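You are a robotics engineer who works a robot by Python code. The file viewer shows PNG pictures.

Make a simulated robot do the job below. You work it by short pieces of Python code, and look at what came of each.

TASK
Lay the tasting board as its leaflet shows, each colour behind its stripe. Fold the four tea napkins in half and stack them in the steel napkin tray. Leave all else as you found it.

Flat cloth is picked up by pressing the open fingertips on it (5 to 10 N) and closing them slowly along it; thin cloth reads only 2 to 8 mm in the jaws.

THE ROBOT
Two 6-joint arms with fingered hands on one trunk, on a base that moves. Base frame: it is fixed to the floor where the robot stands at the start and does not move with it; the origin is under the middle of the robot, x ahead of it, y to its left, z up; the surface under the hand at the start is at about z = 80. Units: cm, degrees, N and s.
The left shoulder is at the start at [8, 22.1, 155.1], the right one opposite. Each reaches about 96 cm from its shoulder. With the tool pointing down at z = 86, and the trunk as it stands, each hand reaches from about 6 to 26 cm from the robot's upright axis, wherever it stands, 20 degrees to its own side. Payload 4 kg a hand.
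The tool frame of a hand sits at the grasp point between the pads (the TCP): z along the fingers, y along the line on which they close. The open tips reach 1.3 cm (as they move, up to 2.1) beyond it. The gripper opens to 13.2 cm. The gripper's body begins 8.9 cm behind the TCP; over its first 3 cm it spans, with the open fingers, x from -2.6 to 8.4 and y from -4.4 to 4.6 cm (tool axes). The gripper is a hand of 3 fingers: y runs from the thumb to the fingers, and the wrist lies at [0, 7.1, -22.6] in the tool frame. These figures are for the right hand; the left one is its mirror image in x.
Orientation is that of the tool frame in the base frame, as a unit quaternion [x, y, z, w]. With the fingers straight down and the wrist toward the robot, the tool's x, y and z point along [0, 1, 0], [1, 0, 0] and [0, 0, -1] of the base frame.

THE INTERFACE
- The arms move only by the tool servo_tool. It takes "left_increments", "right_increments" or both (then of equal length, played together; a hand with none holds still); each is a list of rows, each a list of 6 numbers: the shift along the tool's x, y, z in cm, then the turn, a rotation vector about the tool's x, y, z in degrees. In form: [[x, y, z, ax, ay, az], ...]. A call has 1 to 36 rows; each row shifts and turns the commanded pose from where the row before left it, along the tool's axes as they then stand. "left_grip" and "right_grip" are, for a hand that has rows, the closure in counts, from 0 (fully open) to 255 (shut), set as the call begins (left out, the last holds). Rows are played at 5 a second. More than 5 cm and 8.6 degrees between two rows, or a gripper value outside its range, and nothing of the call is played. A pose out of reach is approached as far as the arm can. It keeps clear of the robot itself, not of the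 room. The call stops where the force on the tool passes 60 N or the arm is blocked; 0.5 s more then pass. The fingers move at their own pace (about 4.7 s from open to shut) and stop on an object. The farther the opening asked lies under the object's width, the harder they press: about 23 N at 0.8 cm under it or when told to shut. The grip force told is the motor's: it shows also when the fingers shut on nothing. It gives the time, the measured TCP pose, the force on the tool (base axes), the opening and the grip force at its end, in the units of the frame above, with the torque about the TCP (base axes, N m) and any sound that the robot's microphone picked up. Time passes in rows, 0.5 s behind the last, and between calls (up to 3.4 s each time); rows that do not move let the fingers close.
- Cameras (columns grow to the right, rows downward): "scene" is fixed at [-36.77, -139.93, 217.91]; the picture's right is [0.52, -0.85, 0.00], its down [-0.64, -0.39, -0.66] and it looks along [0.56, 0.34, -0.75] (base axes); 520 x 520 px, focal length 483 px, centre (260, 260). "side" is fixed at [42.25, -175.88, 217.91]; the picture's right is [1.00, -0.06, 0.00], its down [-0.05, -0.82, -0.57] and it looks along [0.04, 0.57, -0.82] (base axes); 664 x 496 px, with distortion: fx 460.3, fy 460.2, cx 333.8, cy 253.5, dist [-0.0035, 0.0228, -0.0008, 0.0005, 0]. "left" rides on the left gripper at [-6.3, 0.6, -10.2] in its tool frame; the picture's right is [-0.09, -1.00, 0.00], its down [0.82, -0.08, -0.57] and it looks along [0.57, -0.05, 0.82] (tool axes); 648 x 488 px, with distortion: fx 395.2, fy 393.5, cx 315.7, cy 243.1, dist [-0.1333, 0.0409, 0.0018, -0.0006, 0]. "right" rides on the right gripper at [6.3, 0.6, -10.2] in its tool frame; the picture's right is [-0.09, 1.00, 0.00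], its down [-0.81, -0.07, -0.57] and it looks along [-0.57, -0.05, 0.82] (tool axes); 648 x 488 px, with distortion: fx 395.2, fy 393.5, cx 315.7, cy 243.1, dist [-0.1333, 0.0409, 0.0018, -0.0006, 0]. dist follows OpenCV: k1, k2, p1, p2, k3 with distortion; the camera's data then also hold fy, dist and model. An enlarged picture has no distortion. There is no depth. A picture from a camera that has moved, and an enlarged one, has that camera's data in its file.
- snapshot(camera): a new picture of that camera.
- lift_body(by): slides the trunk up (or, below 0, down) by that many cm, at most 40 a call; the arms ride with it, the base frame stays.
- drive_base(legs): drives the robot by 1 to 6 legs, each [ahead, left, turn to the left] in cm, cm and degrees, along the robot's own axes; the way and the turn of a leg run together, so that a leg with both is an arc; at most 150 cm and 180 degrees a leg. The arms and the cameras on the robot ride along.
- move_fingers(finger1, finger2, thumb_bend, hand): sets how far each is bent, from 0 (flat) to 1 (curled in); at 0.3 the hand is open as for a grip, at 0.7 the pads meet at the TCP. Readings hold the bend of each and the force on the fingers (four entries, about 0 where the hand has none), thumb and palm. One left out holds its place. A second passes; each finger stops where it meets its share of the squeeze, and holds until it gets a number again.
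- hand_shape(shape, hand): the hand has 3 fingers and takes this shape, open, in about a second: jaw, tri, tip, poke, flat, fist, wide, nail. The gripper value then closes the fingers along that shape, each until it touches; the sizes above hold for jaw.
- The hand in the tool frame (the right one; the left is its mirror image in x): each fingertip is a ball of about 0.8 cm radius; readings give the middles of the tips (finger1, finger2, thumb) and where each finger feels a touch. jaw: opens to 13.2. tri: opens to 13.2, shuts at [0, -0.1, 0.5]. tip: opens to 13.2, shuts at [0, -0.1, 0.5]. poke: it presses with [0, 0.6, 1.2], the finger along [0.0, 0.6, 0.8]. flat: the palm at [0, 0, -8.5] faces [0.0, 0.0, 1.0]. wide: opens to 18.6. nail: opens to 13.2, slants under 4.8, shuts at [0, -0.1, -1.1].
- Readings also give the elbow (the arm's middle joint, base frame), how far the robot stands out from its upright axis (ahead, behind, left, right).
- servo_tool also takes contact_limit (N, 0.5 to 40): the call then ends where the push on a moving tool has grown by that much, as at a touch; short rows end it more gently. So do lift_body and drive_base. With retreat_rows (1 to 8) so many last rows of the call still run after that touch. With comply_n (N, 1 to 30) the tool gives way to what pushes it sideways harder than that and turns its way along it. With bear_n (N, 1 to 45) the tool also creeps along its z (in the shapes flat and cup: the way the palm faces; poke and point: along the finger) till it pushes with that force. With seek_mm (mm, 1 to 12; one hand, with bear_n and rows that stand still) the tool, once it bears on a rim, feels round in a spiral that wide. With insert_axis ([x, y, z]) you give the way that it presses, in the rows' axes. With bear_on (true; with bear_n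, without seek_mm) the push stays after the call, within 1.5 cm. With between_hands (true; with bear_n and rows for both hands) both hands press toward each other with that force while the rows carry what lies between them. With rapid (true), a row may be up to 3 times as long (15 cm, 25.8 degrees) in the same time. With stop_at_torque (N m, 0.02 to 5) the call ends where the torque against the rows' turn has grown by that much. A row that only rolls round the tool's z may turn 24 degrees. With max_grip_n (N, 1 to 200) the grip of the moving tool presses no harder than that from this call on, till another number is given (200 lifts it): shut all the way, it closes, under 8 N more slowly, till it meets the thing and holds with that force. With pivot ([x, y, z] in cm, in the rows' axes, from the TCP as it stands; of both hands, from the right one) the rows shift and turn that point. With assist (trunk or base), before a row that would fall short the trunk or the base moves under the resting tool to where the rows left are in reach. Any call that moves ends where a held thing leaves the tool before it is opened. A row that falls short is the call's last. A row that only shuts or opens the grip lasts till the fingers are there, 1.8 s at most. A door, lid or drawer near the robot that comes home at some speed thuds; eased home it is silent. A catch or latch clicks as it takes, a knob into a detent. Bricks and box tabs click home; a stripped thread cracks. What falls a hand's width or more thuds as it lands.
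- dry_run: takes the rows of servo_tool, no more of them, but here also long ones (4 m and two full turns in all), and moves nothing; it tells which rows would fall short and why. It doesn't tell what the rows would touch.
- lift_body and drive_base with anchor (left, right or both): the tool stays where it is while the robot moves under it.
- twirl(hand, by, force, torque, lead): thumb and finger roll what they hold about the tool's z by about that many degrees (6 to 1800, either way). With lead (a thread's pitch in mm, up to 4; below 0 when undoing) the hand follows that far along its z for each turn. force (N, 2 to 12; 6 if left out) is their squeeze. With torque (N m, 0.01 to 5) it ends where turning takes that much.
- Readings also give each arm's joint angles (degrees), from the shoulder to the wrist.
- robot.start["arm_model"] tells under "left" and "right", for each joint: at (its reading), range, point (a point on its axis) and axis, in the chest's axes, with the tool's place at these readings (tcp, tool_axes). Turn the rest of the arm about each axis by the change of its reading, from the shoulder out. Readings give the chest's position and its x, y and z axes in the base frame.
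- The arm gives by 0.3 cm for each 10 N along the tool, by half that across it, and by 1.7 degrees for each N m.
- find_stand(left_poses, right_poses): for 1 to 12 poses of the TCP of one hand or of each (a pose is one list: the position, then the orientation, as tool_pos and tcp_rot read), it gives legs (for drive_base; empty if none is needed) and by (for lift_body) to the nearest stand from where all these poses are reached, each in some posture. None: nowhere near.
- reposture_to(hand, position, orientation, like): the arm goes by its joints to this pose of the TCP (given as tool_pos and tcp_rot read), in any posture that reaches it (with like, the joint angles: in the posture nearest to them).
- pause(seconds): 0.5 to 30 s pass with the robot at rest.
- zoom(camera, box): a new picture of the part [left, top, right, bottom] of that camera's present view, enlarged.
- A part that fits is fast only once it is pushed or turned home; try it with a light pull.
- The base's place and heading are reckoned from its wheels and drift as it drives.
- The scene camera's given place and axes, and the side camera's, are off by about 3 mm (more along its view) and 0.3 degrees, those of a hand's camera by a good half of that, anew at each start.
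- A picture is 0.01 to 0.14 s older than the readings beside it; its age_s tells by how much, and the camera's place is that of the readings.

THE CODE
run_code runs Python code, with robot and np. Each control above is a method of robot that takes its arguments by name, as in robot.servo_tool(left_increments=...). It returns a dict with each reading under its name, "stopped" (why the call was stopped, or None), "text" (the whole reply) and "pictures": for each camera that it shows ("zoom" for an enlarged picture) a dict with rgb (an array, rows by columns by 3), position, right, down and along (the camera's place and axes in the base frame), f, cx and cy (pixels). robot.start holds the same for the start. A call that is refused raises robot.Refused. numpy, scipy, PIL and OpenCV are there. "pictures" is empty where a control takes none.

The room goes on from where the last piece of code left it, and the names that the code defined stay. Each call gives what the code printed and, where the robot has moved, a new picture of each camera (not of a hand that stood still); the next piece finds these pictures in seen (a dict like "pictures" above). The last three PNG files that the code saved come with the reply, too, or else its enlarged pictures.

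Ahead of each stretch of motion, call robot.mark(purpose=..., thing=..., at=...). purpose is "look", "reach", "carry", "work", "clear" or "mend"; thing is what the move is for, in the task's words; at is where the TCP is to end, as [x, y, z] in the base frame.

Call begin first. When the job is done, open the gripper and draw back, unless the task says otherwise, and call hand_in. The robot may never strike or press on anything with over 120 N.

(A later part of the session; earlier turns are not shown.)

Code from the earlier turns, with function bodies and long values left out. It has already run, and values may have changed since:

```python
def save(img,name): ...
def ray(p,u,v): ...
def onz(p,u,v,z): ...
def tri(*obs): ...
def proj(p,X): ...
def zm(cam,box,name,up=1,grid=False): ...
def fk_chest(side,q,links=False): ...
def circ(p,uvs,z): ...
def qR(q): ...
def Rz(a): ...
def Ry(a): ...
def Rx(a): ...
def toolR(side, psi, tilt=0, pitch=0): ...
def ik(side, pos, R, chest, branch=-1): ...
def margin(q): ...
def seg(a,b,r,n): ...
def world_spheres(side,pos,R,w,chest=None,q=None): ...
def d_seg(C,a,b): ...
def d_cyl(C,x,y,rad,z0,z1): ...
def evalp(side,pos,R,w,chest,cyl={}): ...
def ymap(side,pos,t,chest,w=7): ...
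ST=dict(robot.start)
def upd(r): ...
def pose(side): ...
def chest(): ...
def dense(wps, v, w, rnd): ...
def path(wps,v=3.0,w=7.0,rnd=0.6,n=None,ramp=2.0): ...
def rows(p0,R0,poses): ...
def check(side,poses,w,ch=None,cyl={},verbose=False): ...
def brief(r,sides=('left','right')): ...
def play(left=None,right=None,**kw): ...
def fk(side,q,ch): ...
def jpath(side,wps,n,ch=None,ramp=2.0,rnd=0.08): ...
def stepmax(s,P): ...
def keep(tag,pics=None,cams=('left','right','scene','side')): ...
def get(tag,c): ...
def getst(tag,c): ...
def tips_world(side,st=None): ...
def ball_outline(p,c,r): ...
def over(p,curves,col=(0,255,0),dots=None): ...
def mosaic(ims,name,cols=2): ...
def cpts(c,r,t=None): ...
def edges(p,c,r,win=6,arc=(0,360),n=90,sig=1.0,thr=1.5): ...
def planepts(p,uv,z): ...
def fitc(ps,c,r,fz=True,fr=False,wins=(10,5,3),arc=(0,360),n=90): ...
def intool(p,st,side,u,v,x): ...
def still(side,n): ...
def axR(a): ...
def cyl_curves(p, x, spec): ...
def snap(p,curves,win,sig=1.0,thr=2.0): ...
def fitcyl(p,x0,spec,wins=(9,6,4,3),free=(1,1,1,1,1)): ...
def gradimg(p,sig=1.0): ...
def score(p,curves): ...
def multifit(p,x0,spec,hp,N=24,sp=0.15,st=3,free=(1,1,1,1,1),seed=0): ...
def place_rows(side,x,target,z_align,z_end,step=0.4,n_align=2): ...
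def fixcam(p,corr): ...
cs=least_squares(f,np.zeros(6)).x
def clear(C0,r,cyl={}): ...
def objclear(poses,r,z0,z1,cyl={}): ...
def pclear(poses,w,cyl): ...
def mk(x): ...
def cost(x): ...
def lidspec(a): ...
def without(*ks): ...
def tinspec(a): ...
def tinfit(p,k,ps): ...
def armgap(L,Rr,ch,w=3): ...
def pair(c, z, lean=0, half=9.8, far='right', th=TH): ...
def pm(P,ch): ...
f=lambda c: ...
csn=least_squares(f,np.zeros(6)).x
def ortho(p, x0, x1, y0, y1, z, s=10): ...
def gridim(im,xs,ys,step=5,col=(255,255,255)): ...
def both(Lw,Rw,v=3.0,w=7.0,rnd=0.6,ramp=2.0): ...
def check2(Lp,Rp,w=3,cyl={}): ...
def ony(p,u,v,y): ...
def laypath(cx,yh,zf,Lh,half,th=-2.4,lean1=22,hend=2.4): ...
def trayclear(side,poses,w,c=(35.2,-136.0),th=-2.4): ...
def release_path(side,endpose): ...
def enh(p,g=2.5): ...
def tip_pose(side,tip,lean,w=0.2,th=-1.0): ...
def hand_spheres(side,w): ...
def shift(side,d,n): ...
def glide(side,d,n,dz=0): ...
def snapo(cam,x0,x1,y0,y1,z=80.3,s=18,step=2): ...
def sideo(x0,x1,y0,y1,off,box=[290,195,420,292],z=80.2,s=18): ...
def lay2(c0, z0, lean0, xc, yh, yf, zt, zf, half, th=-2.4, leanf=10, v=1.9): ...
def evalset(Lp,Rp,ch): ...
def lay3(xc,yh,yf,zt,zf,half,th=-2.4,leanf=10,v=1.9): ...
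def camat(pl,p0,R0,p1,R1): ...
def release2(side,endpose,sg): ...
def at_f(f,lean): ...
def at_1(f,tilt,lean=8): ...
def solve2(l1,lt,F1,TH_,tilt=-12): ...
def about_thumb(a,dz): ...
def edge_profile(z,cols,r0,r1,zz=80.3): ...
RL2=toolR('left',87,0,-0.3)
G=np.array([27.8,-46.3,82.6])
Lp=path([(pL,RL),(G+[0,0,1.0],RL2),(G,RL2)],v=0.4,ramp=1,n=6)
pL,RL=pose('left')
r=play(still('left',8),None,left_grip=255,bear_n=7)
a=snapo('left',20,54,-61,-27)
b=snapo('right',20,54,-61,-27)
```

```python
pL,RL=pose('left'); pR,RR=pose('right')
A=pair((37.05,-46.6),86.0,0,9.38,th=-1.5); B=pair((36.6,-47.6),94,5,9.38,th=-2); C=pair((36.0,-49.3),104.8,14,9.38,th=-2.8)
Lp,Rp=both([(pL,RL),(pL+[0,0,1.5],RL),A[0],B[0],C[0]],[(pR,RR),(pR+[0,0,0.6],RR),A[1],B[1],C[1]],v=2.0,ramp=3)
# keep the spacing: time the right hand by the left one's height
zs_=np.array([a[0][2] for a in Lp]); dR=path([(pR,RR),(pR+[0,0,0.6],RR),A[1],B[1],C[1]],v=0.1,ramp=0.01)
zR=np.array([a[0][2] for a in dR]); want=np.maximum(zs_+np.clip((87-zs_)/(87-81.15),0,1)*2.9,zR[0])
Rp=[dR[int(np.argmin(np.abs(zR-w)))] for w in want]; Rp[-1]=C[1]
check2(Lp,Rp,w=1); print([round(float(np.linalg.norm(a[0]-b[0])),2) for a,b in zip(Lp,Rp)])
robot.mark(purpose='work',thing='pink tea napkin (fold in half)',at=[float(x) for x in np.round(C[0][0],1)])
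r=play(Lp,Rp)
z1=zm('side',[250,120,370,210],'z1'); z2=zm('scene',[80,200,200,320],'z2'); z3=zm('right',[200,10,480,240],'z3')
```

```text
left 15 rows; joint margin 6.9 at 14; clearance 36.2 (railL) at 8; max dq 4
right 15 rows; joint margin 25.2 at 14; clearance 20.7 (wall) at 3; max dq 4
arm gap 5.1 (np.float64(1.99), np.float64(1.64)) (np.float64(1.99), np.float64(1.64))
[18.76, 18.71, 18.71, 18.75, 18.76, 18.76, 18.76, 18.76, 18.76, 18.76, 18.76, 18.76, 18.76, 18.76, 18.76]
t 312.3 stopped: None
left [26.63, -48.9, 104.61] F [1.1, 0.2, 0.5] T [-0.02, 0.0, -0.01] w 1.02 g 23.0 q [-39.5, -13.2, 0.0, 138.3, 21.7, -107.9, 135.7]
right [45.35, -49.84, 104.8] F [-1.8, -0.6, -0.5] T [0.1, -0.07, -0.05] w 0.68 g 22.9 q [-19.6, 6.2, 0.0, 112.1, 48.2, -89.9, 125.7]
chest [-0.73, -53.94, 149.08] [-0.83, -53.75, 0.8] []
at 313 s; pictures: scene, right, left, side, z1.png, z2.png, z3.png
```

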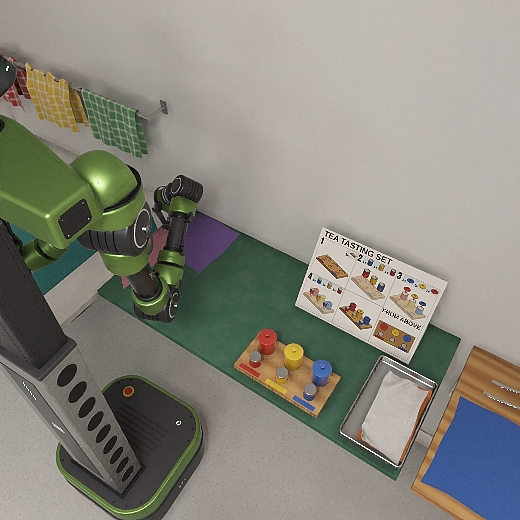

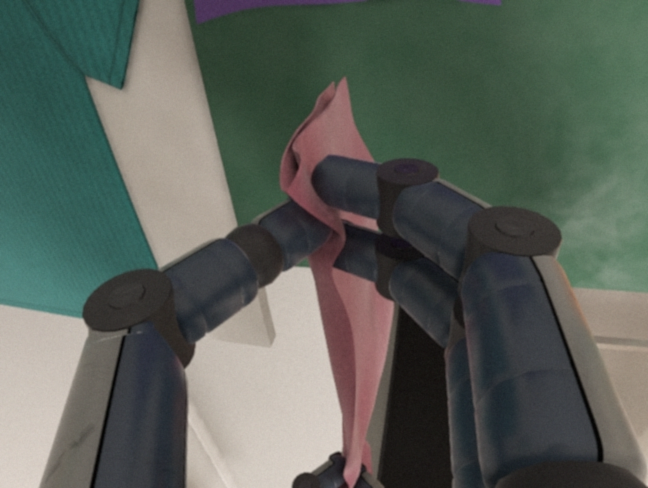

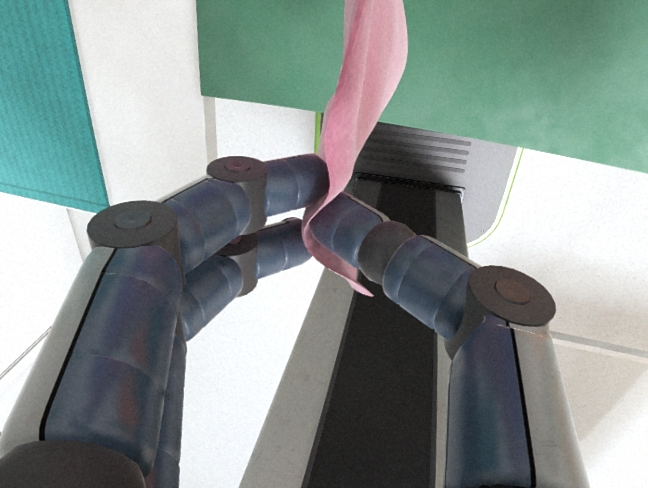

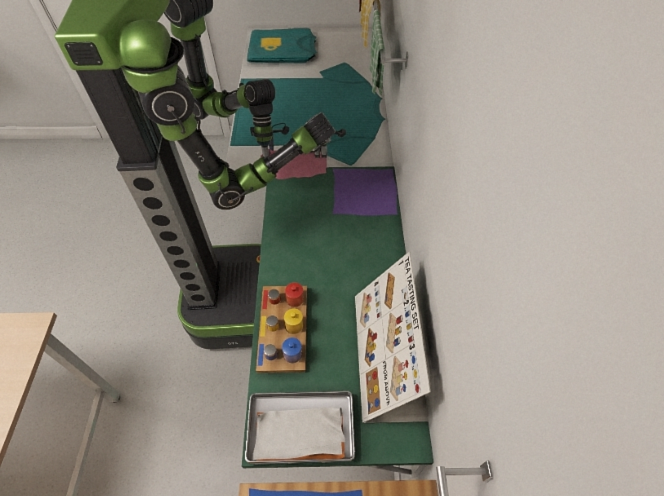

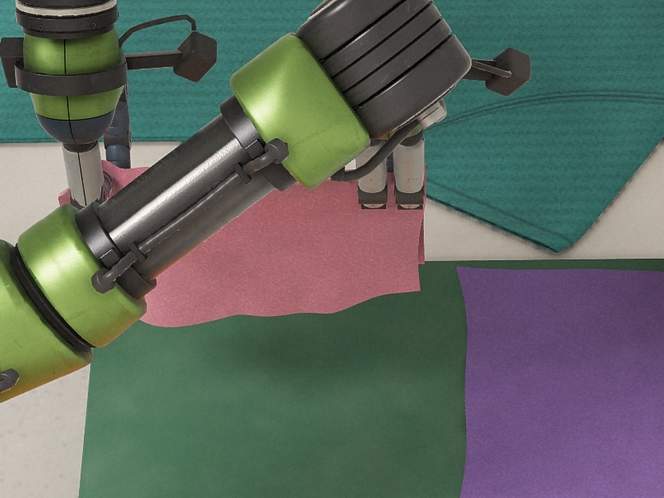

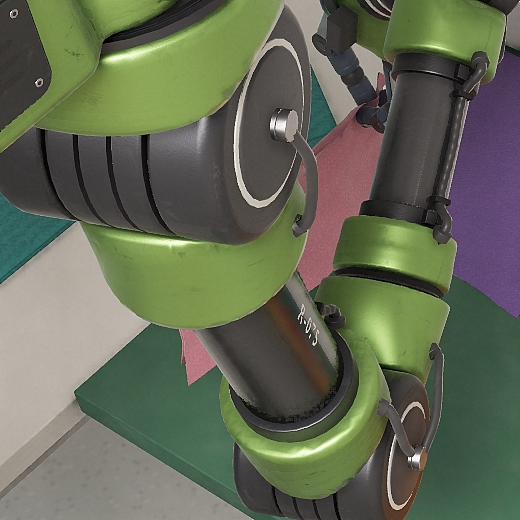

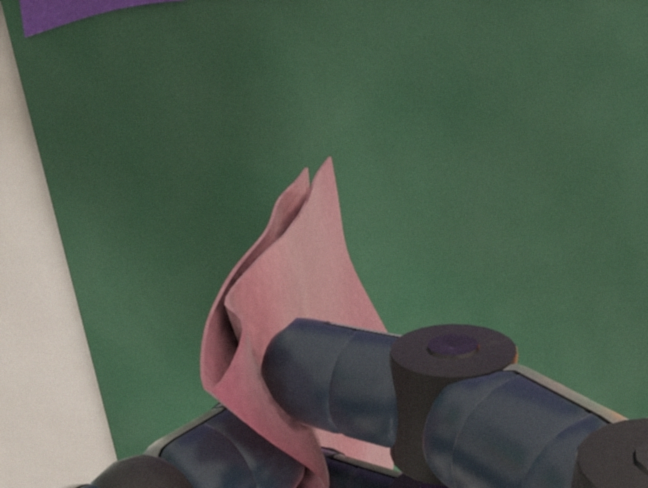

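```python
s1=fixcam(z1,cs); s1['position']=s1['position']+[0,-0.2,0]
print('far long',tri((s1,420,291),(z3,330,156))); print('far short',tri((s1,424,264),(z3,308,168)))
s2=fixcam(z2,csn); s2['position']=s2['position']+[0,-0.2,0]
for uv in [(189,386),(182,358)]: print([np.round(onz(s2,*uv,z),1) for z in (91,92,93,94,95,96)])
for uv in [(160,326),(240,315),(330,313),(420,291)]: print(uv,[np.round(ony(s1,*uv,y),1) for y in (-49,-50,-51)])
z2=zm('scene',[110,265,150,305],'z2')
```

```text
far long (array([ 47.1 , -48.71,  92.75]), [0.0, 0.0])
far short (array([ 47.4 , -48.66,  95.22]), [0.01, 0.01])
[array([ 23.6, -47.2,  91. ]), array([ 23.1, -47.9,  92. ]), array([ 22.6, -48.6,  93. ]), array([ 22.2, -49.3,  94. ]), array([ 21.7, -50. ,  95. ]), array([ 21.2, -50.7,  96. ])]
[array([ 25.4, -44.9,  91. ]), array([ 24.9, -45.6,  92. ]), array([ 24.4, -46.3,  93. ]), array([ 23.9, -47. ,  94. ]), array([ 23.4, -47.7,  95. ]), array([ 22.9, -48.5,  96. ])]
(160, 326) [array([ 29.3, -49. ,  90.8]), array([ 29.4, -50. ,  91.8]), array([ 29.5, -51. ,  92.9])]
(240, 315) [array([ 34.8, -49. ,  91.5]), array([ 34.8, -50. ,  92.6]), array([ 34.9, -51. ,  93.6])]
(330, 313) [array([ 40.9, -49. ,  91.3]), array([ 40.9, -50. ,  92.4]), array([ 40.9, -51. ,  93.4])]
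(420, 291) [array([ 47.1, -49. ,  93. ]), array([ 47.1, -50. ,  94. ]), array([ 47. , -51. ,  95.1])]
at 313 s; pictures: z2.png
```

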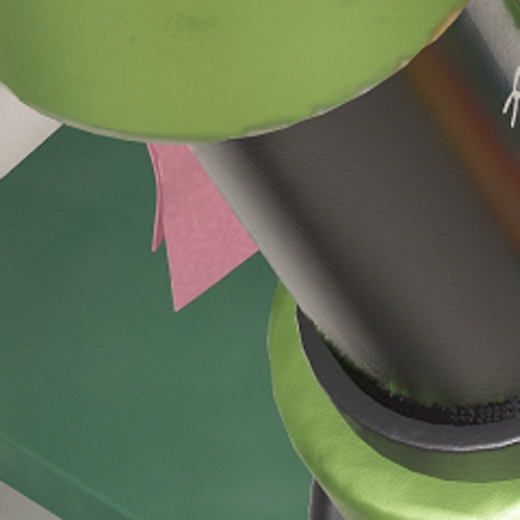

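```python
robot.mark(purpose='carry',thing='pink tea napkin',at=[25.4,-141.6,84.3])
r=upd(robot.drive_base(legs=[[-2.7,-78.0,0]])); brief(r)
a=snapo('left',16,56,-152,-112,z=81.2,s=14); b=snapo('right',16,56,-152,-112,z=81.2,s=14)
a2=snapo('left',16,56,-152,-112,z=83,s=14); b2=snapo('right',16,56,-152,-112,z=83,s=14)
mosaic([a,b,a2,b2],'m1.png',2)
```

```text
t 317.5 stopped: None
left [25.39, -124.12, 104.54] F [1.1, 0.1, 0.8] T [-0.02, -0.01, 0.02] w 1.02 g 22.6 q [-39.3, -13.2, 0.0, 138.2, 21.7, -107.8, 135.6]
right [44.11, -124.92, 104.8] F [-1.9, -0.5, -0.3] T [0.08, -0.11, -0.04] w 0.68 g 23.2 q [-19.6, 6.3, 0.0, 112.0, 48.1, -89.9, 125.8]
chest [-1.98, -129.25, 149.08] [-2.41, -129.55, 1.0] []
at 319 s; pictures: scene, right, left, side, m1.png
```

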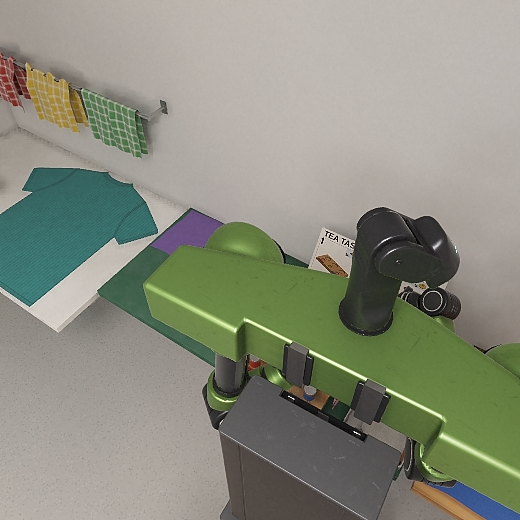

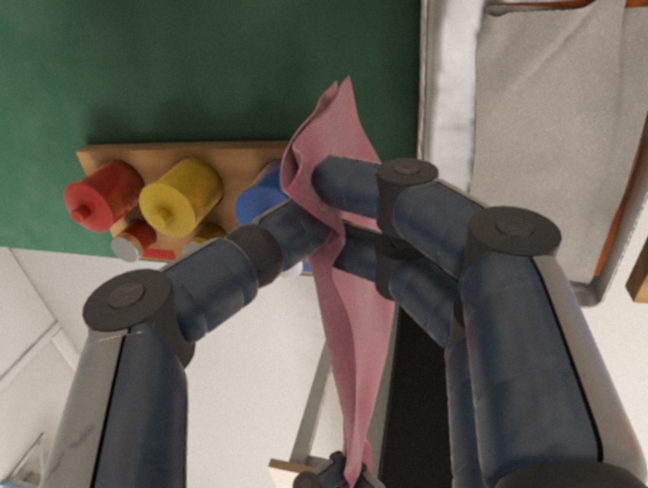

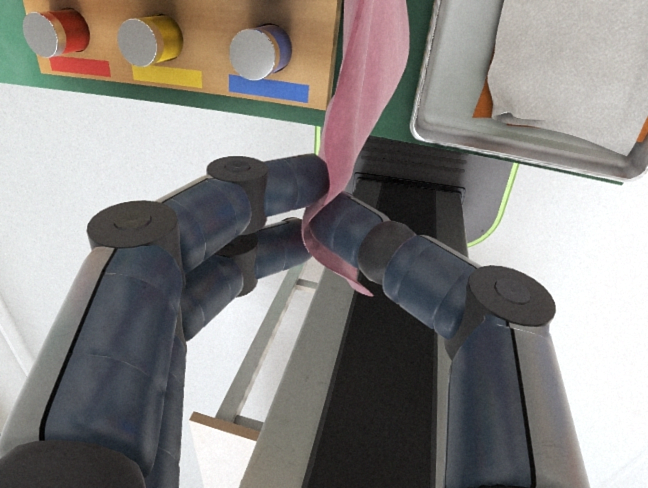

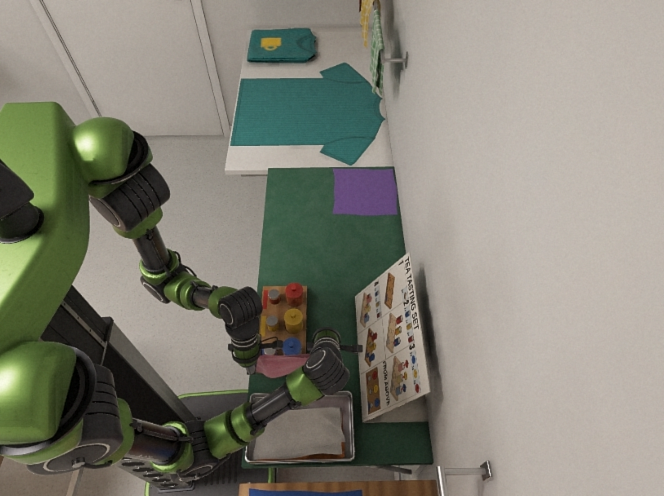

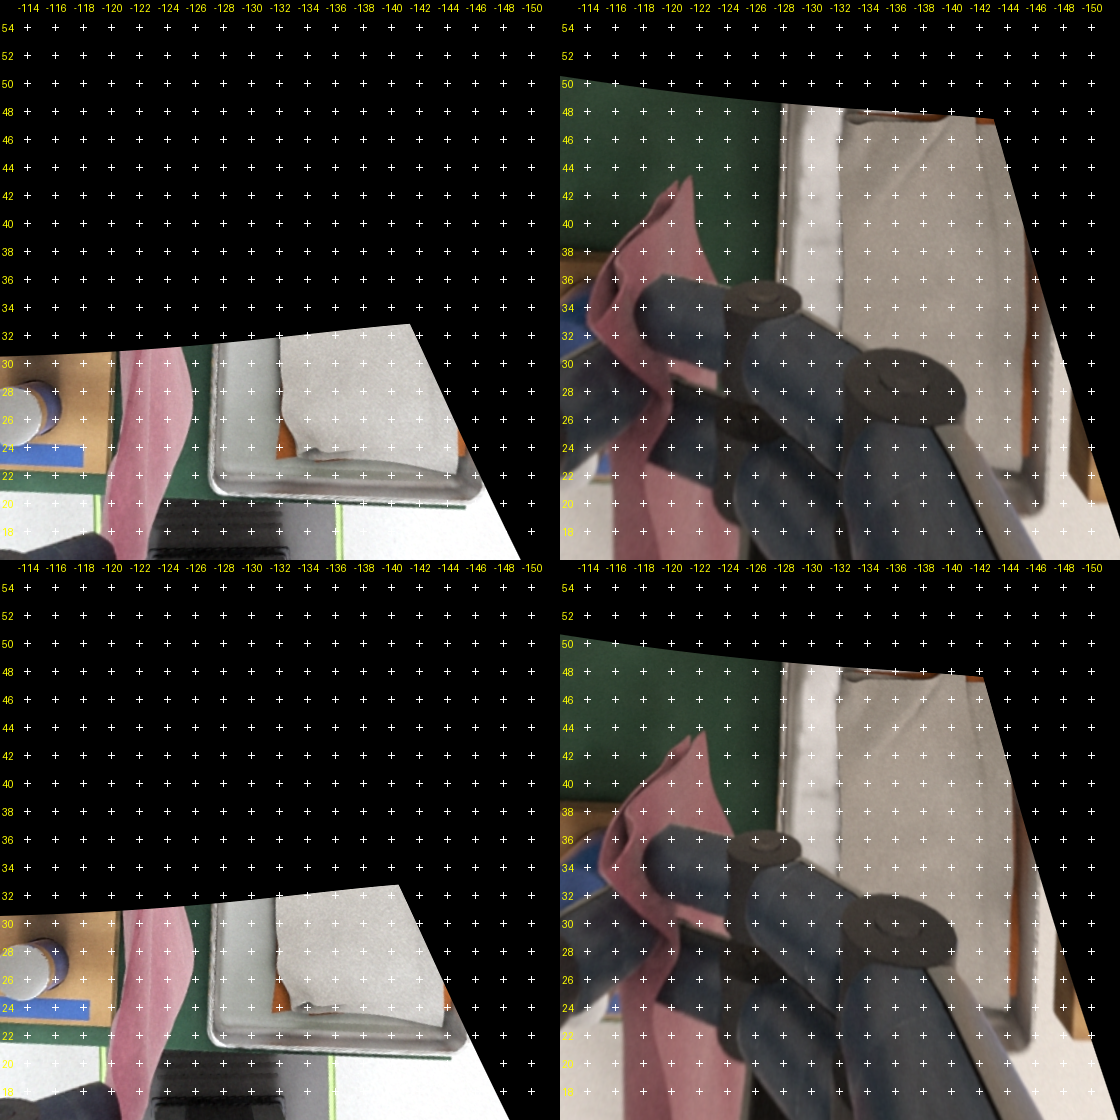

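```python
OFF=np.array([0.25,3.05,-0.3])+[0.65,0.62,0]; TC=(35.95,-136.95)
hh=9.38
W=[pair((36.2,-125.0),97.0,13,hh,th=-2.4),pair((36.3,-126.3),94.6,13,hh,th=-2.4),pair((36.25,-130.0),93.7,12,hh,th=-2.4),pair((35.8,-141.5),84.3,11,hh,th=-2.4)]
Lp,Rp=both([pose('left')]+[w[0] for w in W],[pose('right')]+[w[1] for w in W],v=1.8,rnd=0.7,ramp=2.5)
check2(Lp,Rp,w=1); print(trayclear('left',Lp,1,c=TC),trayclear('right',Rp,1,c=TC),trayclear('left',Lp[-1:],4,c=TC))
print([np.round((a[0]+b[0])/2,1).tolist()[1:] for a,b in zip(Lp,Rp)])
d=robot.dry_run(left_increments=rows(*pose('left'),Lp),right_increments=rows(*pose('right'),Rp)); print(d['text'][:200])
```

```text
left 19 rows; joint margin 8.0 at 0; clearance 23.6 (leaf) at 18; max dq 4
right 19 rows; joint margin 25.5 at 0; clearance 8.6 (leaf) at 14; max dq 3
arm gap 3.8 (np.float64(1.75), np.float64(0.39)) (np.float64(1.77), np.float64(0.4))
1.21 1.21 0.49
[[-124.5, 104.3], [-124.6, 103.3], [-124.7, 101.6], [-124.8, 99.8], [-125.0, 98.1], [-125.4, 96.5], [-126.3, 95.1], [-127.7, 94.3], [-129.3, 93.8], [-130.8, 92.9], [-132.2, 91.9], [-133.6, 90.8], [-135.0, 89.6], [-136.3, 88.5], [-137.7, 87.4], [-139.0, 86.3], [-140.4, 85.2], [-141.2, 84.5], [-141.5, 84.3]]
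every row is in reach
left fingertips at the last pose, as now bent (base frame): [[27.6, -141.0, 84.1], [25.2, -140.6, 84.2], [26.4, -141.9, 84.1]]
right fingertips at the last pose, as now bent (bas
at 319 s; pictures: scene, side
```

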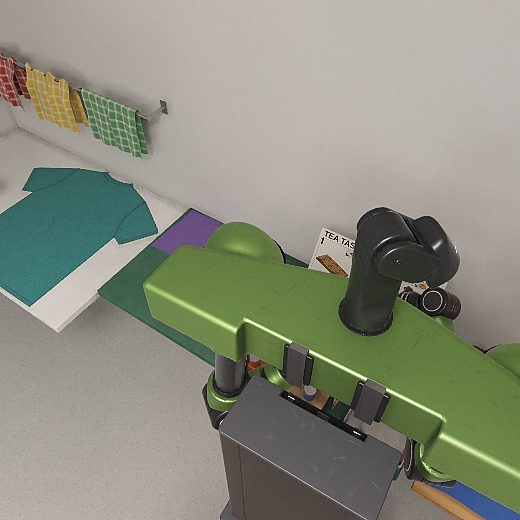

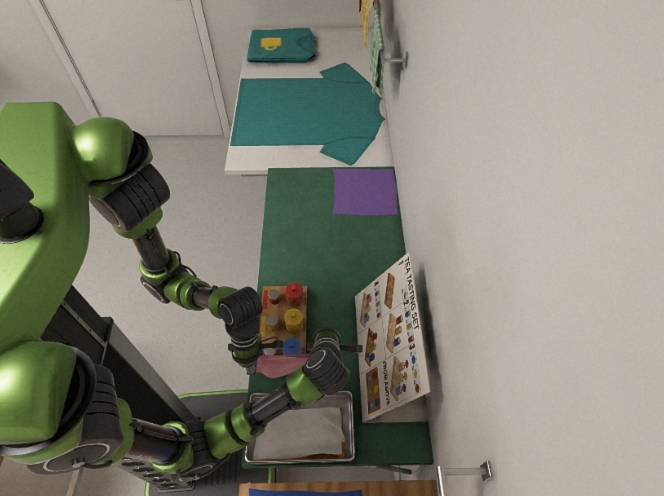

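```python
W=[pair((36.0,-124.6),97.0,13,hh,th=-2.4),pair((36.3,-125.1),94.5,13,hh,th=-2.4),pair((36.25,-130.0),93.6,12,hh,th=-2.4),pair((35.8,-141.5),84.3,11,hh,th=-2.4)]
Lp,Rp=both([pose('left')]+[w[0] for w in W],[pose('right')]+[w[1] for w in W],v=1.8,rnd=0.55,ramp=2.5)
print([np.round((a[0]+b[0])/2,1).tolist()[1:] for a,b in zip(Lp,Rp)])
r=play(Lp,Rp)
a=snapo('left',16,56,-152,-122,z=81.4,s=18); b=snapo('right',16,56,-152,-122,z=81.4,s=18)
mosaic([a,b],'m1.png',2)
```

```text
[[-124.5, 104.3], [-124.5, 103.3], [-124.6, 101.6], [-124.6, 99.9], [-124.6, 98.3], [-124.7, 96.6], [-125.2, 95.1], [-126.4, 94.3], [-128.1, 94.0], [-129.7, 93.5], [-131.1, 92.7], [-132.5, 91.6], [-133.8, 90.5], [-135.1, 89.5], [-136.4, 88.4], [-137.8, 87.3], [-139.1, 86.2], [-140.4, 85.2], [-141.2, 84.5], [-141.5, 84.3]]
t 323.7 stopped: None
left [26.42, -141.16, 84.27] F [0.5, 0.4, 1.2] T [-0.07, 0.0, 0.02] w 1.02 g 23.3 q [-57.3, -0.5, 0.0, 90.6, 17.7, -67.1, 140.2]
right [45.04, -141.98, 84.33] F [-0.3, -0.3, 0.4] T [0.05, 0.06, 0.02] w 0.68 g 22.8 q [3.5, 1.1, 0.0, 84.5, 50.9, -87.3, 86.5]
chest [-2.02, -129.56, 149.08] [-2.41, -129.58, 1.0] []
at 324 s; pictures: scene, right, left, side, m1.png
```

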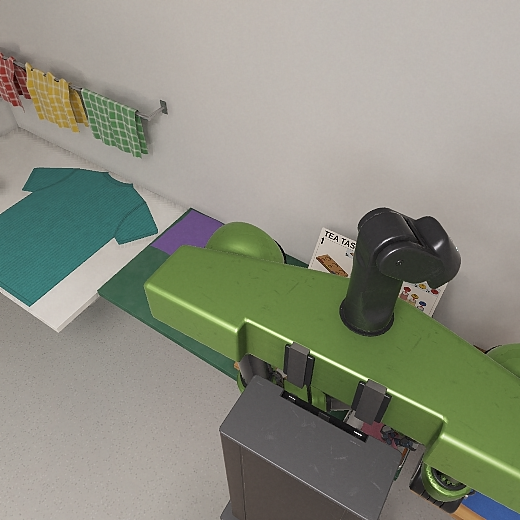

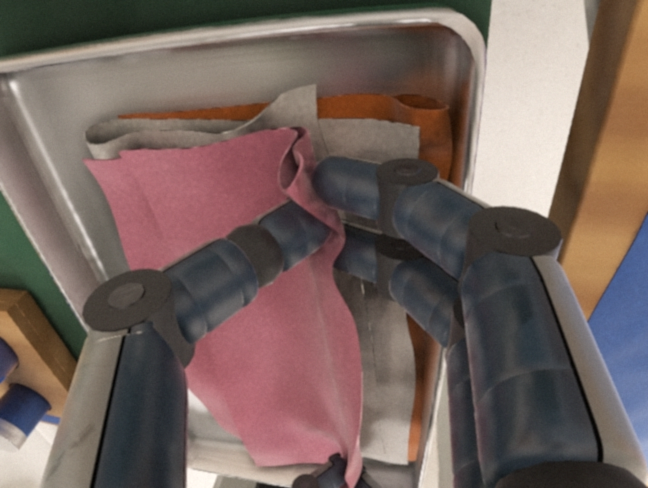

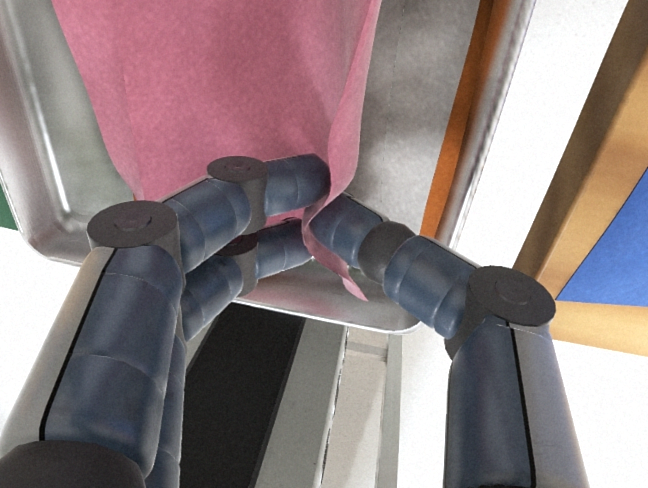

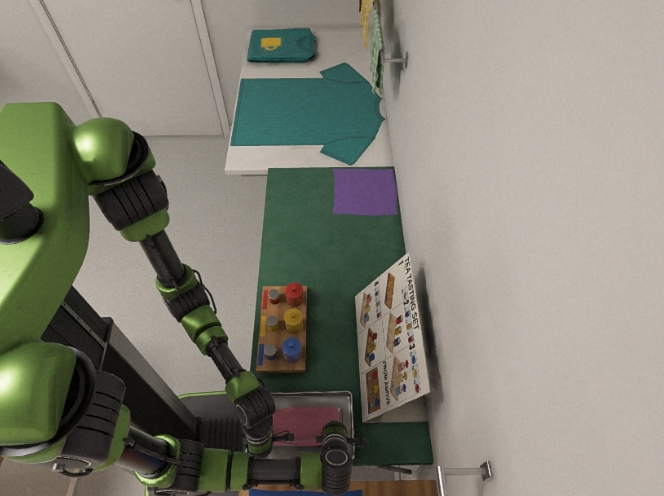

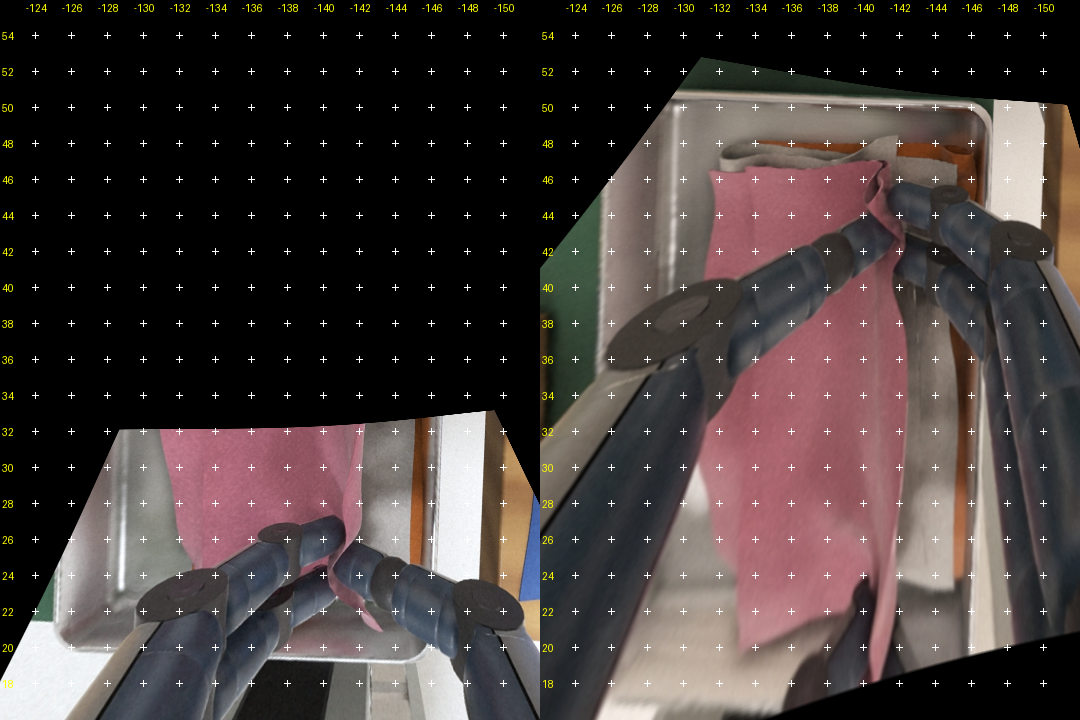

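```python
z3=zm('right',[170,360,370,488],'z3'); z4=zm('left',[40,90,300,330],'z4'); z1=zm('side',[240,385,360,475],'z1')
```

```text
at 324 s; pictures: z3.png, z4.png, z1.png
```

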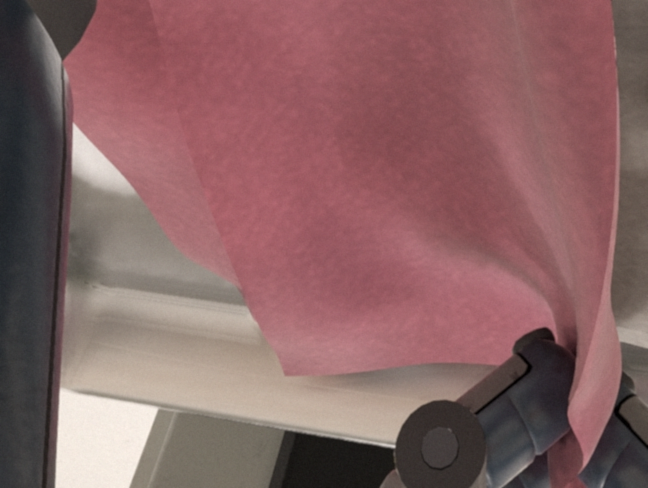

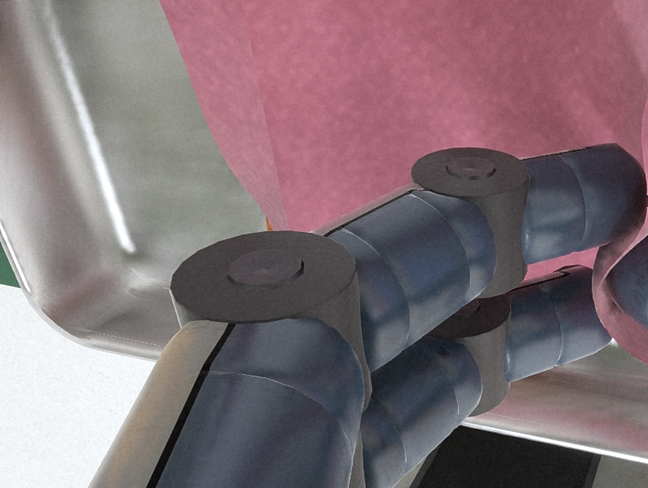

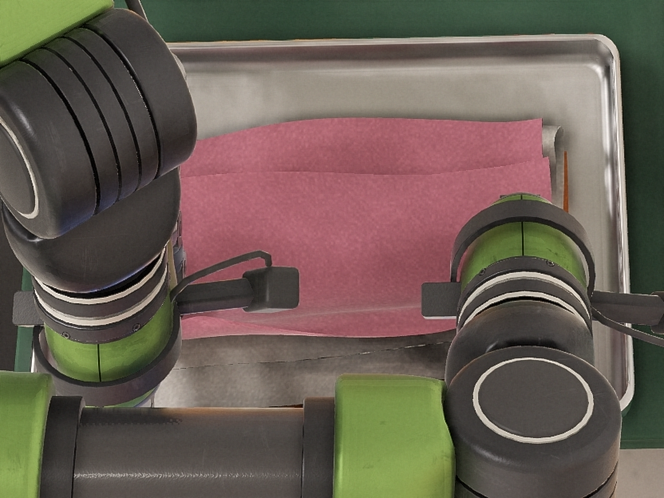

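```python
OFFnow=OFF.copy(); OFF=np.array([0.25,3.05,-0.3])
for bx,by in ((2,-54),(4,-54),(6,-54)):
    ch=(bx+0.1,by-0.15,149.08,0.7); out=[]
    for s,p,R in (('left',(53.2,-45.8,81.4),toolR('left',86.3)),('left',(43.2,-45.2,81.4),toolR('left',86.3)),('right',(62.4,-46.5,81.4),toolR('right',-93.7)),('left',(bx+42,by+8,96),toolR('left',87)),('right',(bx+46,by-14,96),toolR('right',-93))):
        e=evalp(s,p,R,6.5,ch); out.append((s,round(float(e[0])),round(float(e[1]),1),e[2]))
    print(bx,by,out,round(float(armgap((np.array([53.2,-45.8,81.4]),toolR('left',86.3)),(np.array([bx+46,by-14,96.]),toolR('right',-93)),ch,6.5)),1))
OFF=OFFnow
b=ST['robot x, y, heading']; Rb=Rz(b[2]); B0=np.array([b[0],b[1],0])
EL=(B0+Rb@[42,8,96.0],toolR('left',87,0,0)); ER=(B0+Rb@[46,-14,96.0],toolR('right',-93,0,0)); print(EL[0],ER[0])
def release3(side,wps,sg,n):
    p0,R0=pose(side)
    return [(p0+[0,0,0.15],R0),(p0+[0,0,0.3],R0),(p0+[0,0.05*sg,0.55],R0)]+path([(p0+[0,0.05*sg,0.55],R0),(p0+[0,1.8*sg,3.3],R0)]+wps,v=2.4,rnd=0.5,n=n,ramp=2.5)
pL,RL=pose('left'); pR,RR=pose('right')
Lp=release3('left',[(pL+[0.5,-0.5,8],RL),(np.array([30,-130,96.0]),toolR('left',87,0,-4)),EL],-1,16); Rp=release3('right',[(pR+[0,-1.8,8],RR),ER],-1,16)
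check2(Lp,Rp,w=6.5)
print([trayclear('left',[q],min(6.5,1+0.56*(i+1)),c=TC) for i,q in enumerate(Lp[:9])]); print([trayclear('right',[q],min(6.5,1+0.56*(i+1)),c=TC) for i,q in enumerate(Rp[:9])])
print([np.round(a[0],1).tolist() for a in Lp]); print([np.round(a[0],1).tolist() for a in Rp])
```

```text
2 -54 [('left', 36, 13.9, 'wall'), ('left', 34, 24.0, 'wall'), ('right', -99, 4.7, 'wall'), ('left', 17, 19.7, 'railL'), ('right', 14, 18.2, 'wall')] 12.7
4 -54 [('left', 35, 13.9, 'wall'), ('left', 35, 24.0, 'wall'), ('right', 12, 4.7, 'wall'), ('left', 17, 17.9, 'railL'), ('right', 14, 16.2, 'wall')] 12.3
6 -54 [('left', 35, 13.9, 'wall'), ('left', 35, 24.0, 'wall'), ('right', 22, 4.7, 'wall'), ('left', 17, 16.2, 'railL'), ('right', 14, 14.2, 'wall')] 12.0
[  39.44 -120.85   96.  ] [  43.83 -142.78   96.  ]
left 19 rows; joint margin 16.1 at 18; clearance 18.0 (leaf) at 18; max dq 5
right 19 rows; joint margin 14.8 at 18; clearance 8.5 (leaf) at 0; max dq 2
arm gap 2.2 (np.float64(2.5), np.float64(1.44)) (np.float64(0.88), np.float64(2.35))
[1.1, 1.09, 1.19, 1.21, 1.59, 3.59, 5.88, 7.6, 9.02]
[1.16, 1.16, 1.25, 1.12, 1.08, 1.23, 1.77, 2.52, 3.35]
[[26.4, -141.2, 84.4], [26.4, -141.2, 84.6], [26.4, -141.2, 84.8], [26.4, -141.5, 85.2], [26.4, -142.2, 86.5], [26.6, -142.6, 88.8], [26.8, -141.9, 91.1], [27.3, -140.4, 92.6], [27.9, -138.1, 93.4], [28.5, -135.8, 94.1], [29.1, -133.5, 94.9], [29.7, -131.2, 95.6], [30.9, -129.2, 96.0], [32.6, -127.4, 96.0], [34.4, -125.7, 96.0], [36.2, -124.0, 96.0], [38.0, -122.2, 96.0], [39.1, -121.2, 96.0], [39.4, -120.8, 96.0]]
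[[45.0, -142.0, 84.5], [45.0, -142.0, 84.6], [45.0, -142.0, 84.9], [45.0, -142.1, 85.0], [45.0, -142.4, 85.5], [45.0, -142.9, 86.2], [45.0, -143.3, 87.0], [45.0, -143.5, 87.8], [45.0, -143.7, 88.6], [45.0, -143.8, 89.5], [45.0, -143.8, 90.3], [45.0, -143.7, 91.2], [44.9, -143.7, 92.1], [44.8, -143.6, 92.9], [44.6, -143.4, 93.7], [44.3, -143.2, 94.5], [44.0, -143.0, 95.4], [43.9, -142.8, 95.8], [43.8, -142.8, 96.0]]
at 324 s; pictures: none, as the robot has not moved
```

```python
def release4(side,wps,sg,n):
    p0,R0=pose(side)
    A=[(p0+d,R0) for d in np.array([[0,0,0.15],[0,0,0.3],[0,0.05,0.55],[0,0.35,1.1],[0,0.95,2.1],[0,1.55,3.4]])*[1,sg,1]]
    PP=path([A[-1]]+wps,v=2.4,rnd=0.5,n=n+1,ramp=2.0)
    return A+PP[1:]
Lp=release4('left',[(pL+[0.2,-1.6,6.5],RL),(np.array([30,-131,95.5]),toolR('left',87,0,-4)),EL],-1,14); Rp=release4('right',[(pR+[0,-2.0,6.5],RR),ER],-1,7); Rp+=[Rp[-1]]*(len(Lp)-len(Rp))
check2(Lp,Rp,w=6.5)
print([trayclear('left',[q],min(6.5,1+0.56*(i+1)),c=TC) for i,q in enumerate(Lp[:9])]); print([trayclear('right',[q],min(6.5,1+0.56*(i+1)),c=TC) for i,q in enumerate(Rp[:9])])
d=robot.dry_run(left_increments=rows(*pose('left'),Lp),right_increments=rows(*pose('right'),Rp)); print(d['text'][:100])
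if d['text'].startswith('every row'):
    robot.mark(purpose='clear',thing='pink tea napkin',at=[float(x) for x in np.round(EL[0],1)])
    r=play(Lp,Rp,left_grip=128,right_grip=128)
    z1=zm('side',[240,385,360,475],'z1'); snapo('right',16,56,-152,-122,z=81.6,s=18).save('m1.png')
```

```text
left 20 rows; joint margin 16.1 at 19; clearance 18.0 (leaf) at 19; max dq 5
right 20 rows; joint margin 14.8 at 12; clearance 8.5 (leaf) at 0; max dq 3
arm gap 2.7 (np.float64(2.32), np.float64(1.29)) (np.float64(1.43), np.float64(2.82))
[1.1, 1.09, 1.19, 1.3, 1.5, 2.49, 4.62, 6.12, 7.42]
[1.16, 1.16, 1.25, 1.36, 1.55, 2.57, 3.93, 5.34, 6.8]
every row is in reach
left fingertips at the last pose, as now bent (base frame): [[40.6, -120.6, 95
t 328.1 stopped: None
left [39.45, -120.8, 95.94] F [-0.6, 0.4, 0.4] T [-0.06, -0.1, 0.02] w 6.6 g 0.1 q [-11.5, -3.8, 0.0, 112.1, 40.5, -99.4, 107.7]
right [43.88, -142.7, 96.01] F [0.6, -0.2, 0.0] T [0.06, 0.08, 0.02] w 6.57 g 0.0 q [-1.5, -0.4, 0.0, 108.6, 40.7, -100.3, 105.9]
chest [-1.99, -129.48, 149.08] [-2.41, -129.58, 1.0] []
at 328 s; pictures: scene, right, left, side, z1.png, m1.png
```

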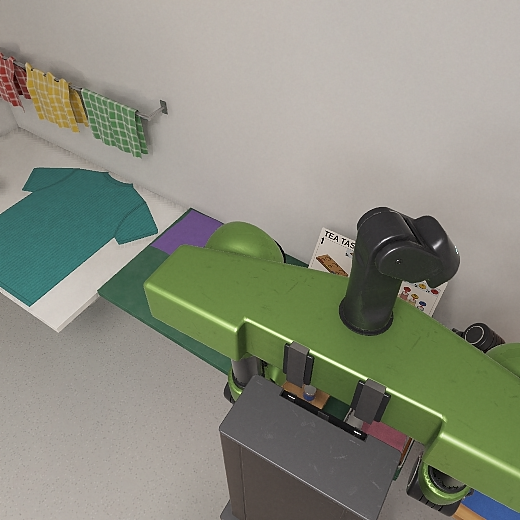

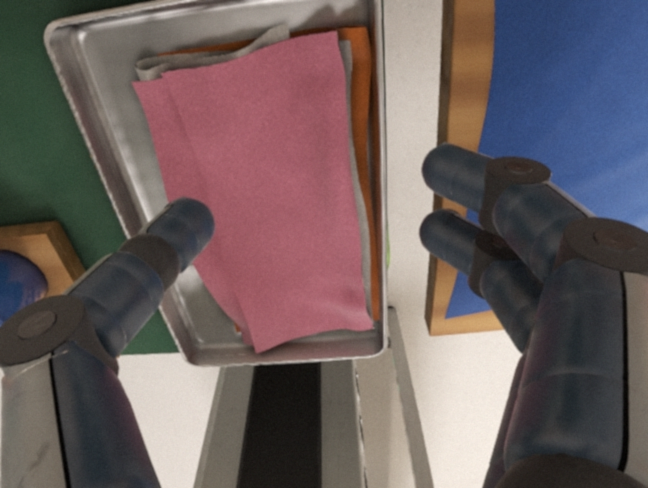

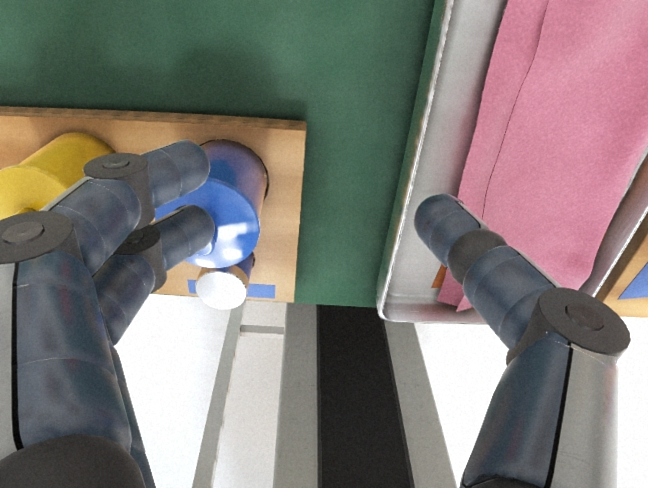

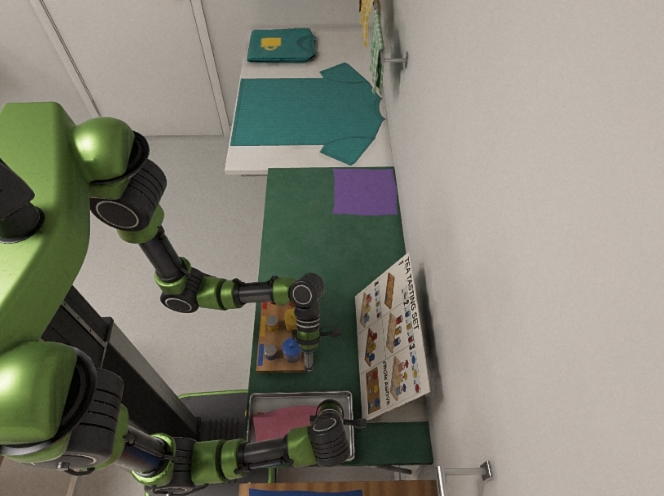

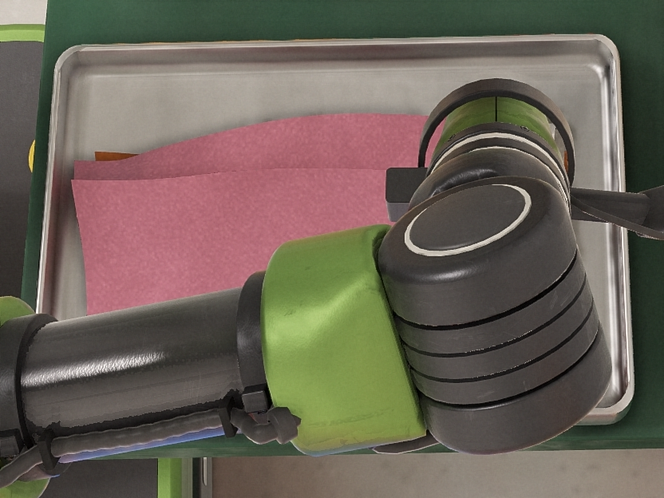

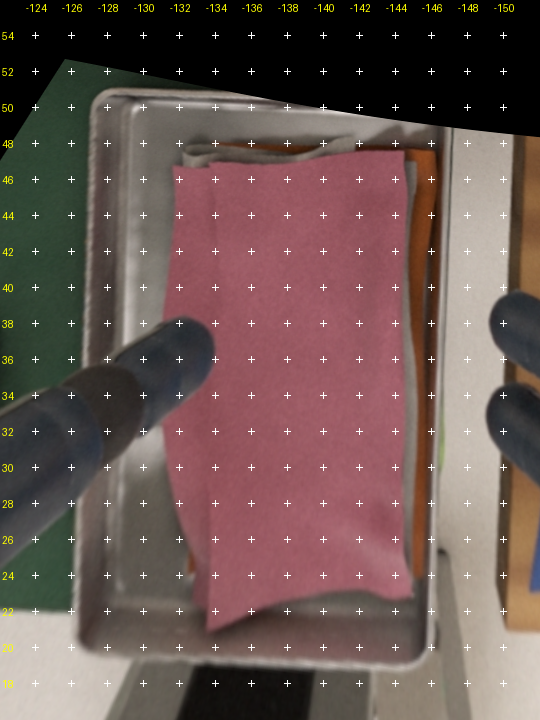

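```python
robot.mark(purpose='reach',thing='purple tea napkin',at=[53.3,-45.9,81.4])
r=upd(robot.drive_base(legs=[[8.1,75.2,0]])); brief(r)
a=sideo(44,80,-63,-29,(0,0),box=[315,155,415,230],z=80.3,s=18)
b=snapo('left',44,80,-63,-29); c=snapo('right',44,80,-63,-29)
mosaic([a,b,c],'m1.png',3)
```

```text
t 332.1 stopped: None
left [45.78, -47.57, 95.88] F [-0.3, 0.9, 0.1] T [-0.13, -0.04, 0.03] w 6.6 g 0.2 q [-11.6, -3.8, 0.0, 112.1, 40.4, -99.3, 107.7]
right [50.22, -69.49, 96.02] F [0.8, 0.0, 0.8] T [0.01, 0.12, 0.05] w 6.57 g 0.1 q [-1.5, -0.4, 0.0, 108.6, 40.7, -100.3, 105.9]
chest [4.36, -56.14, 149.08] [4.16, -56.6, 0.9] []
at 332 s; pictures: scene, right, left, side, m1.png
```

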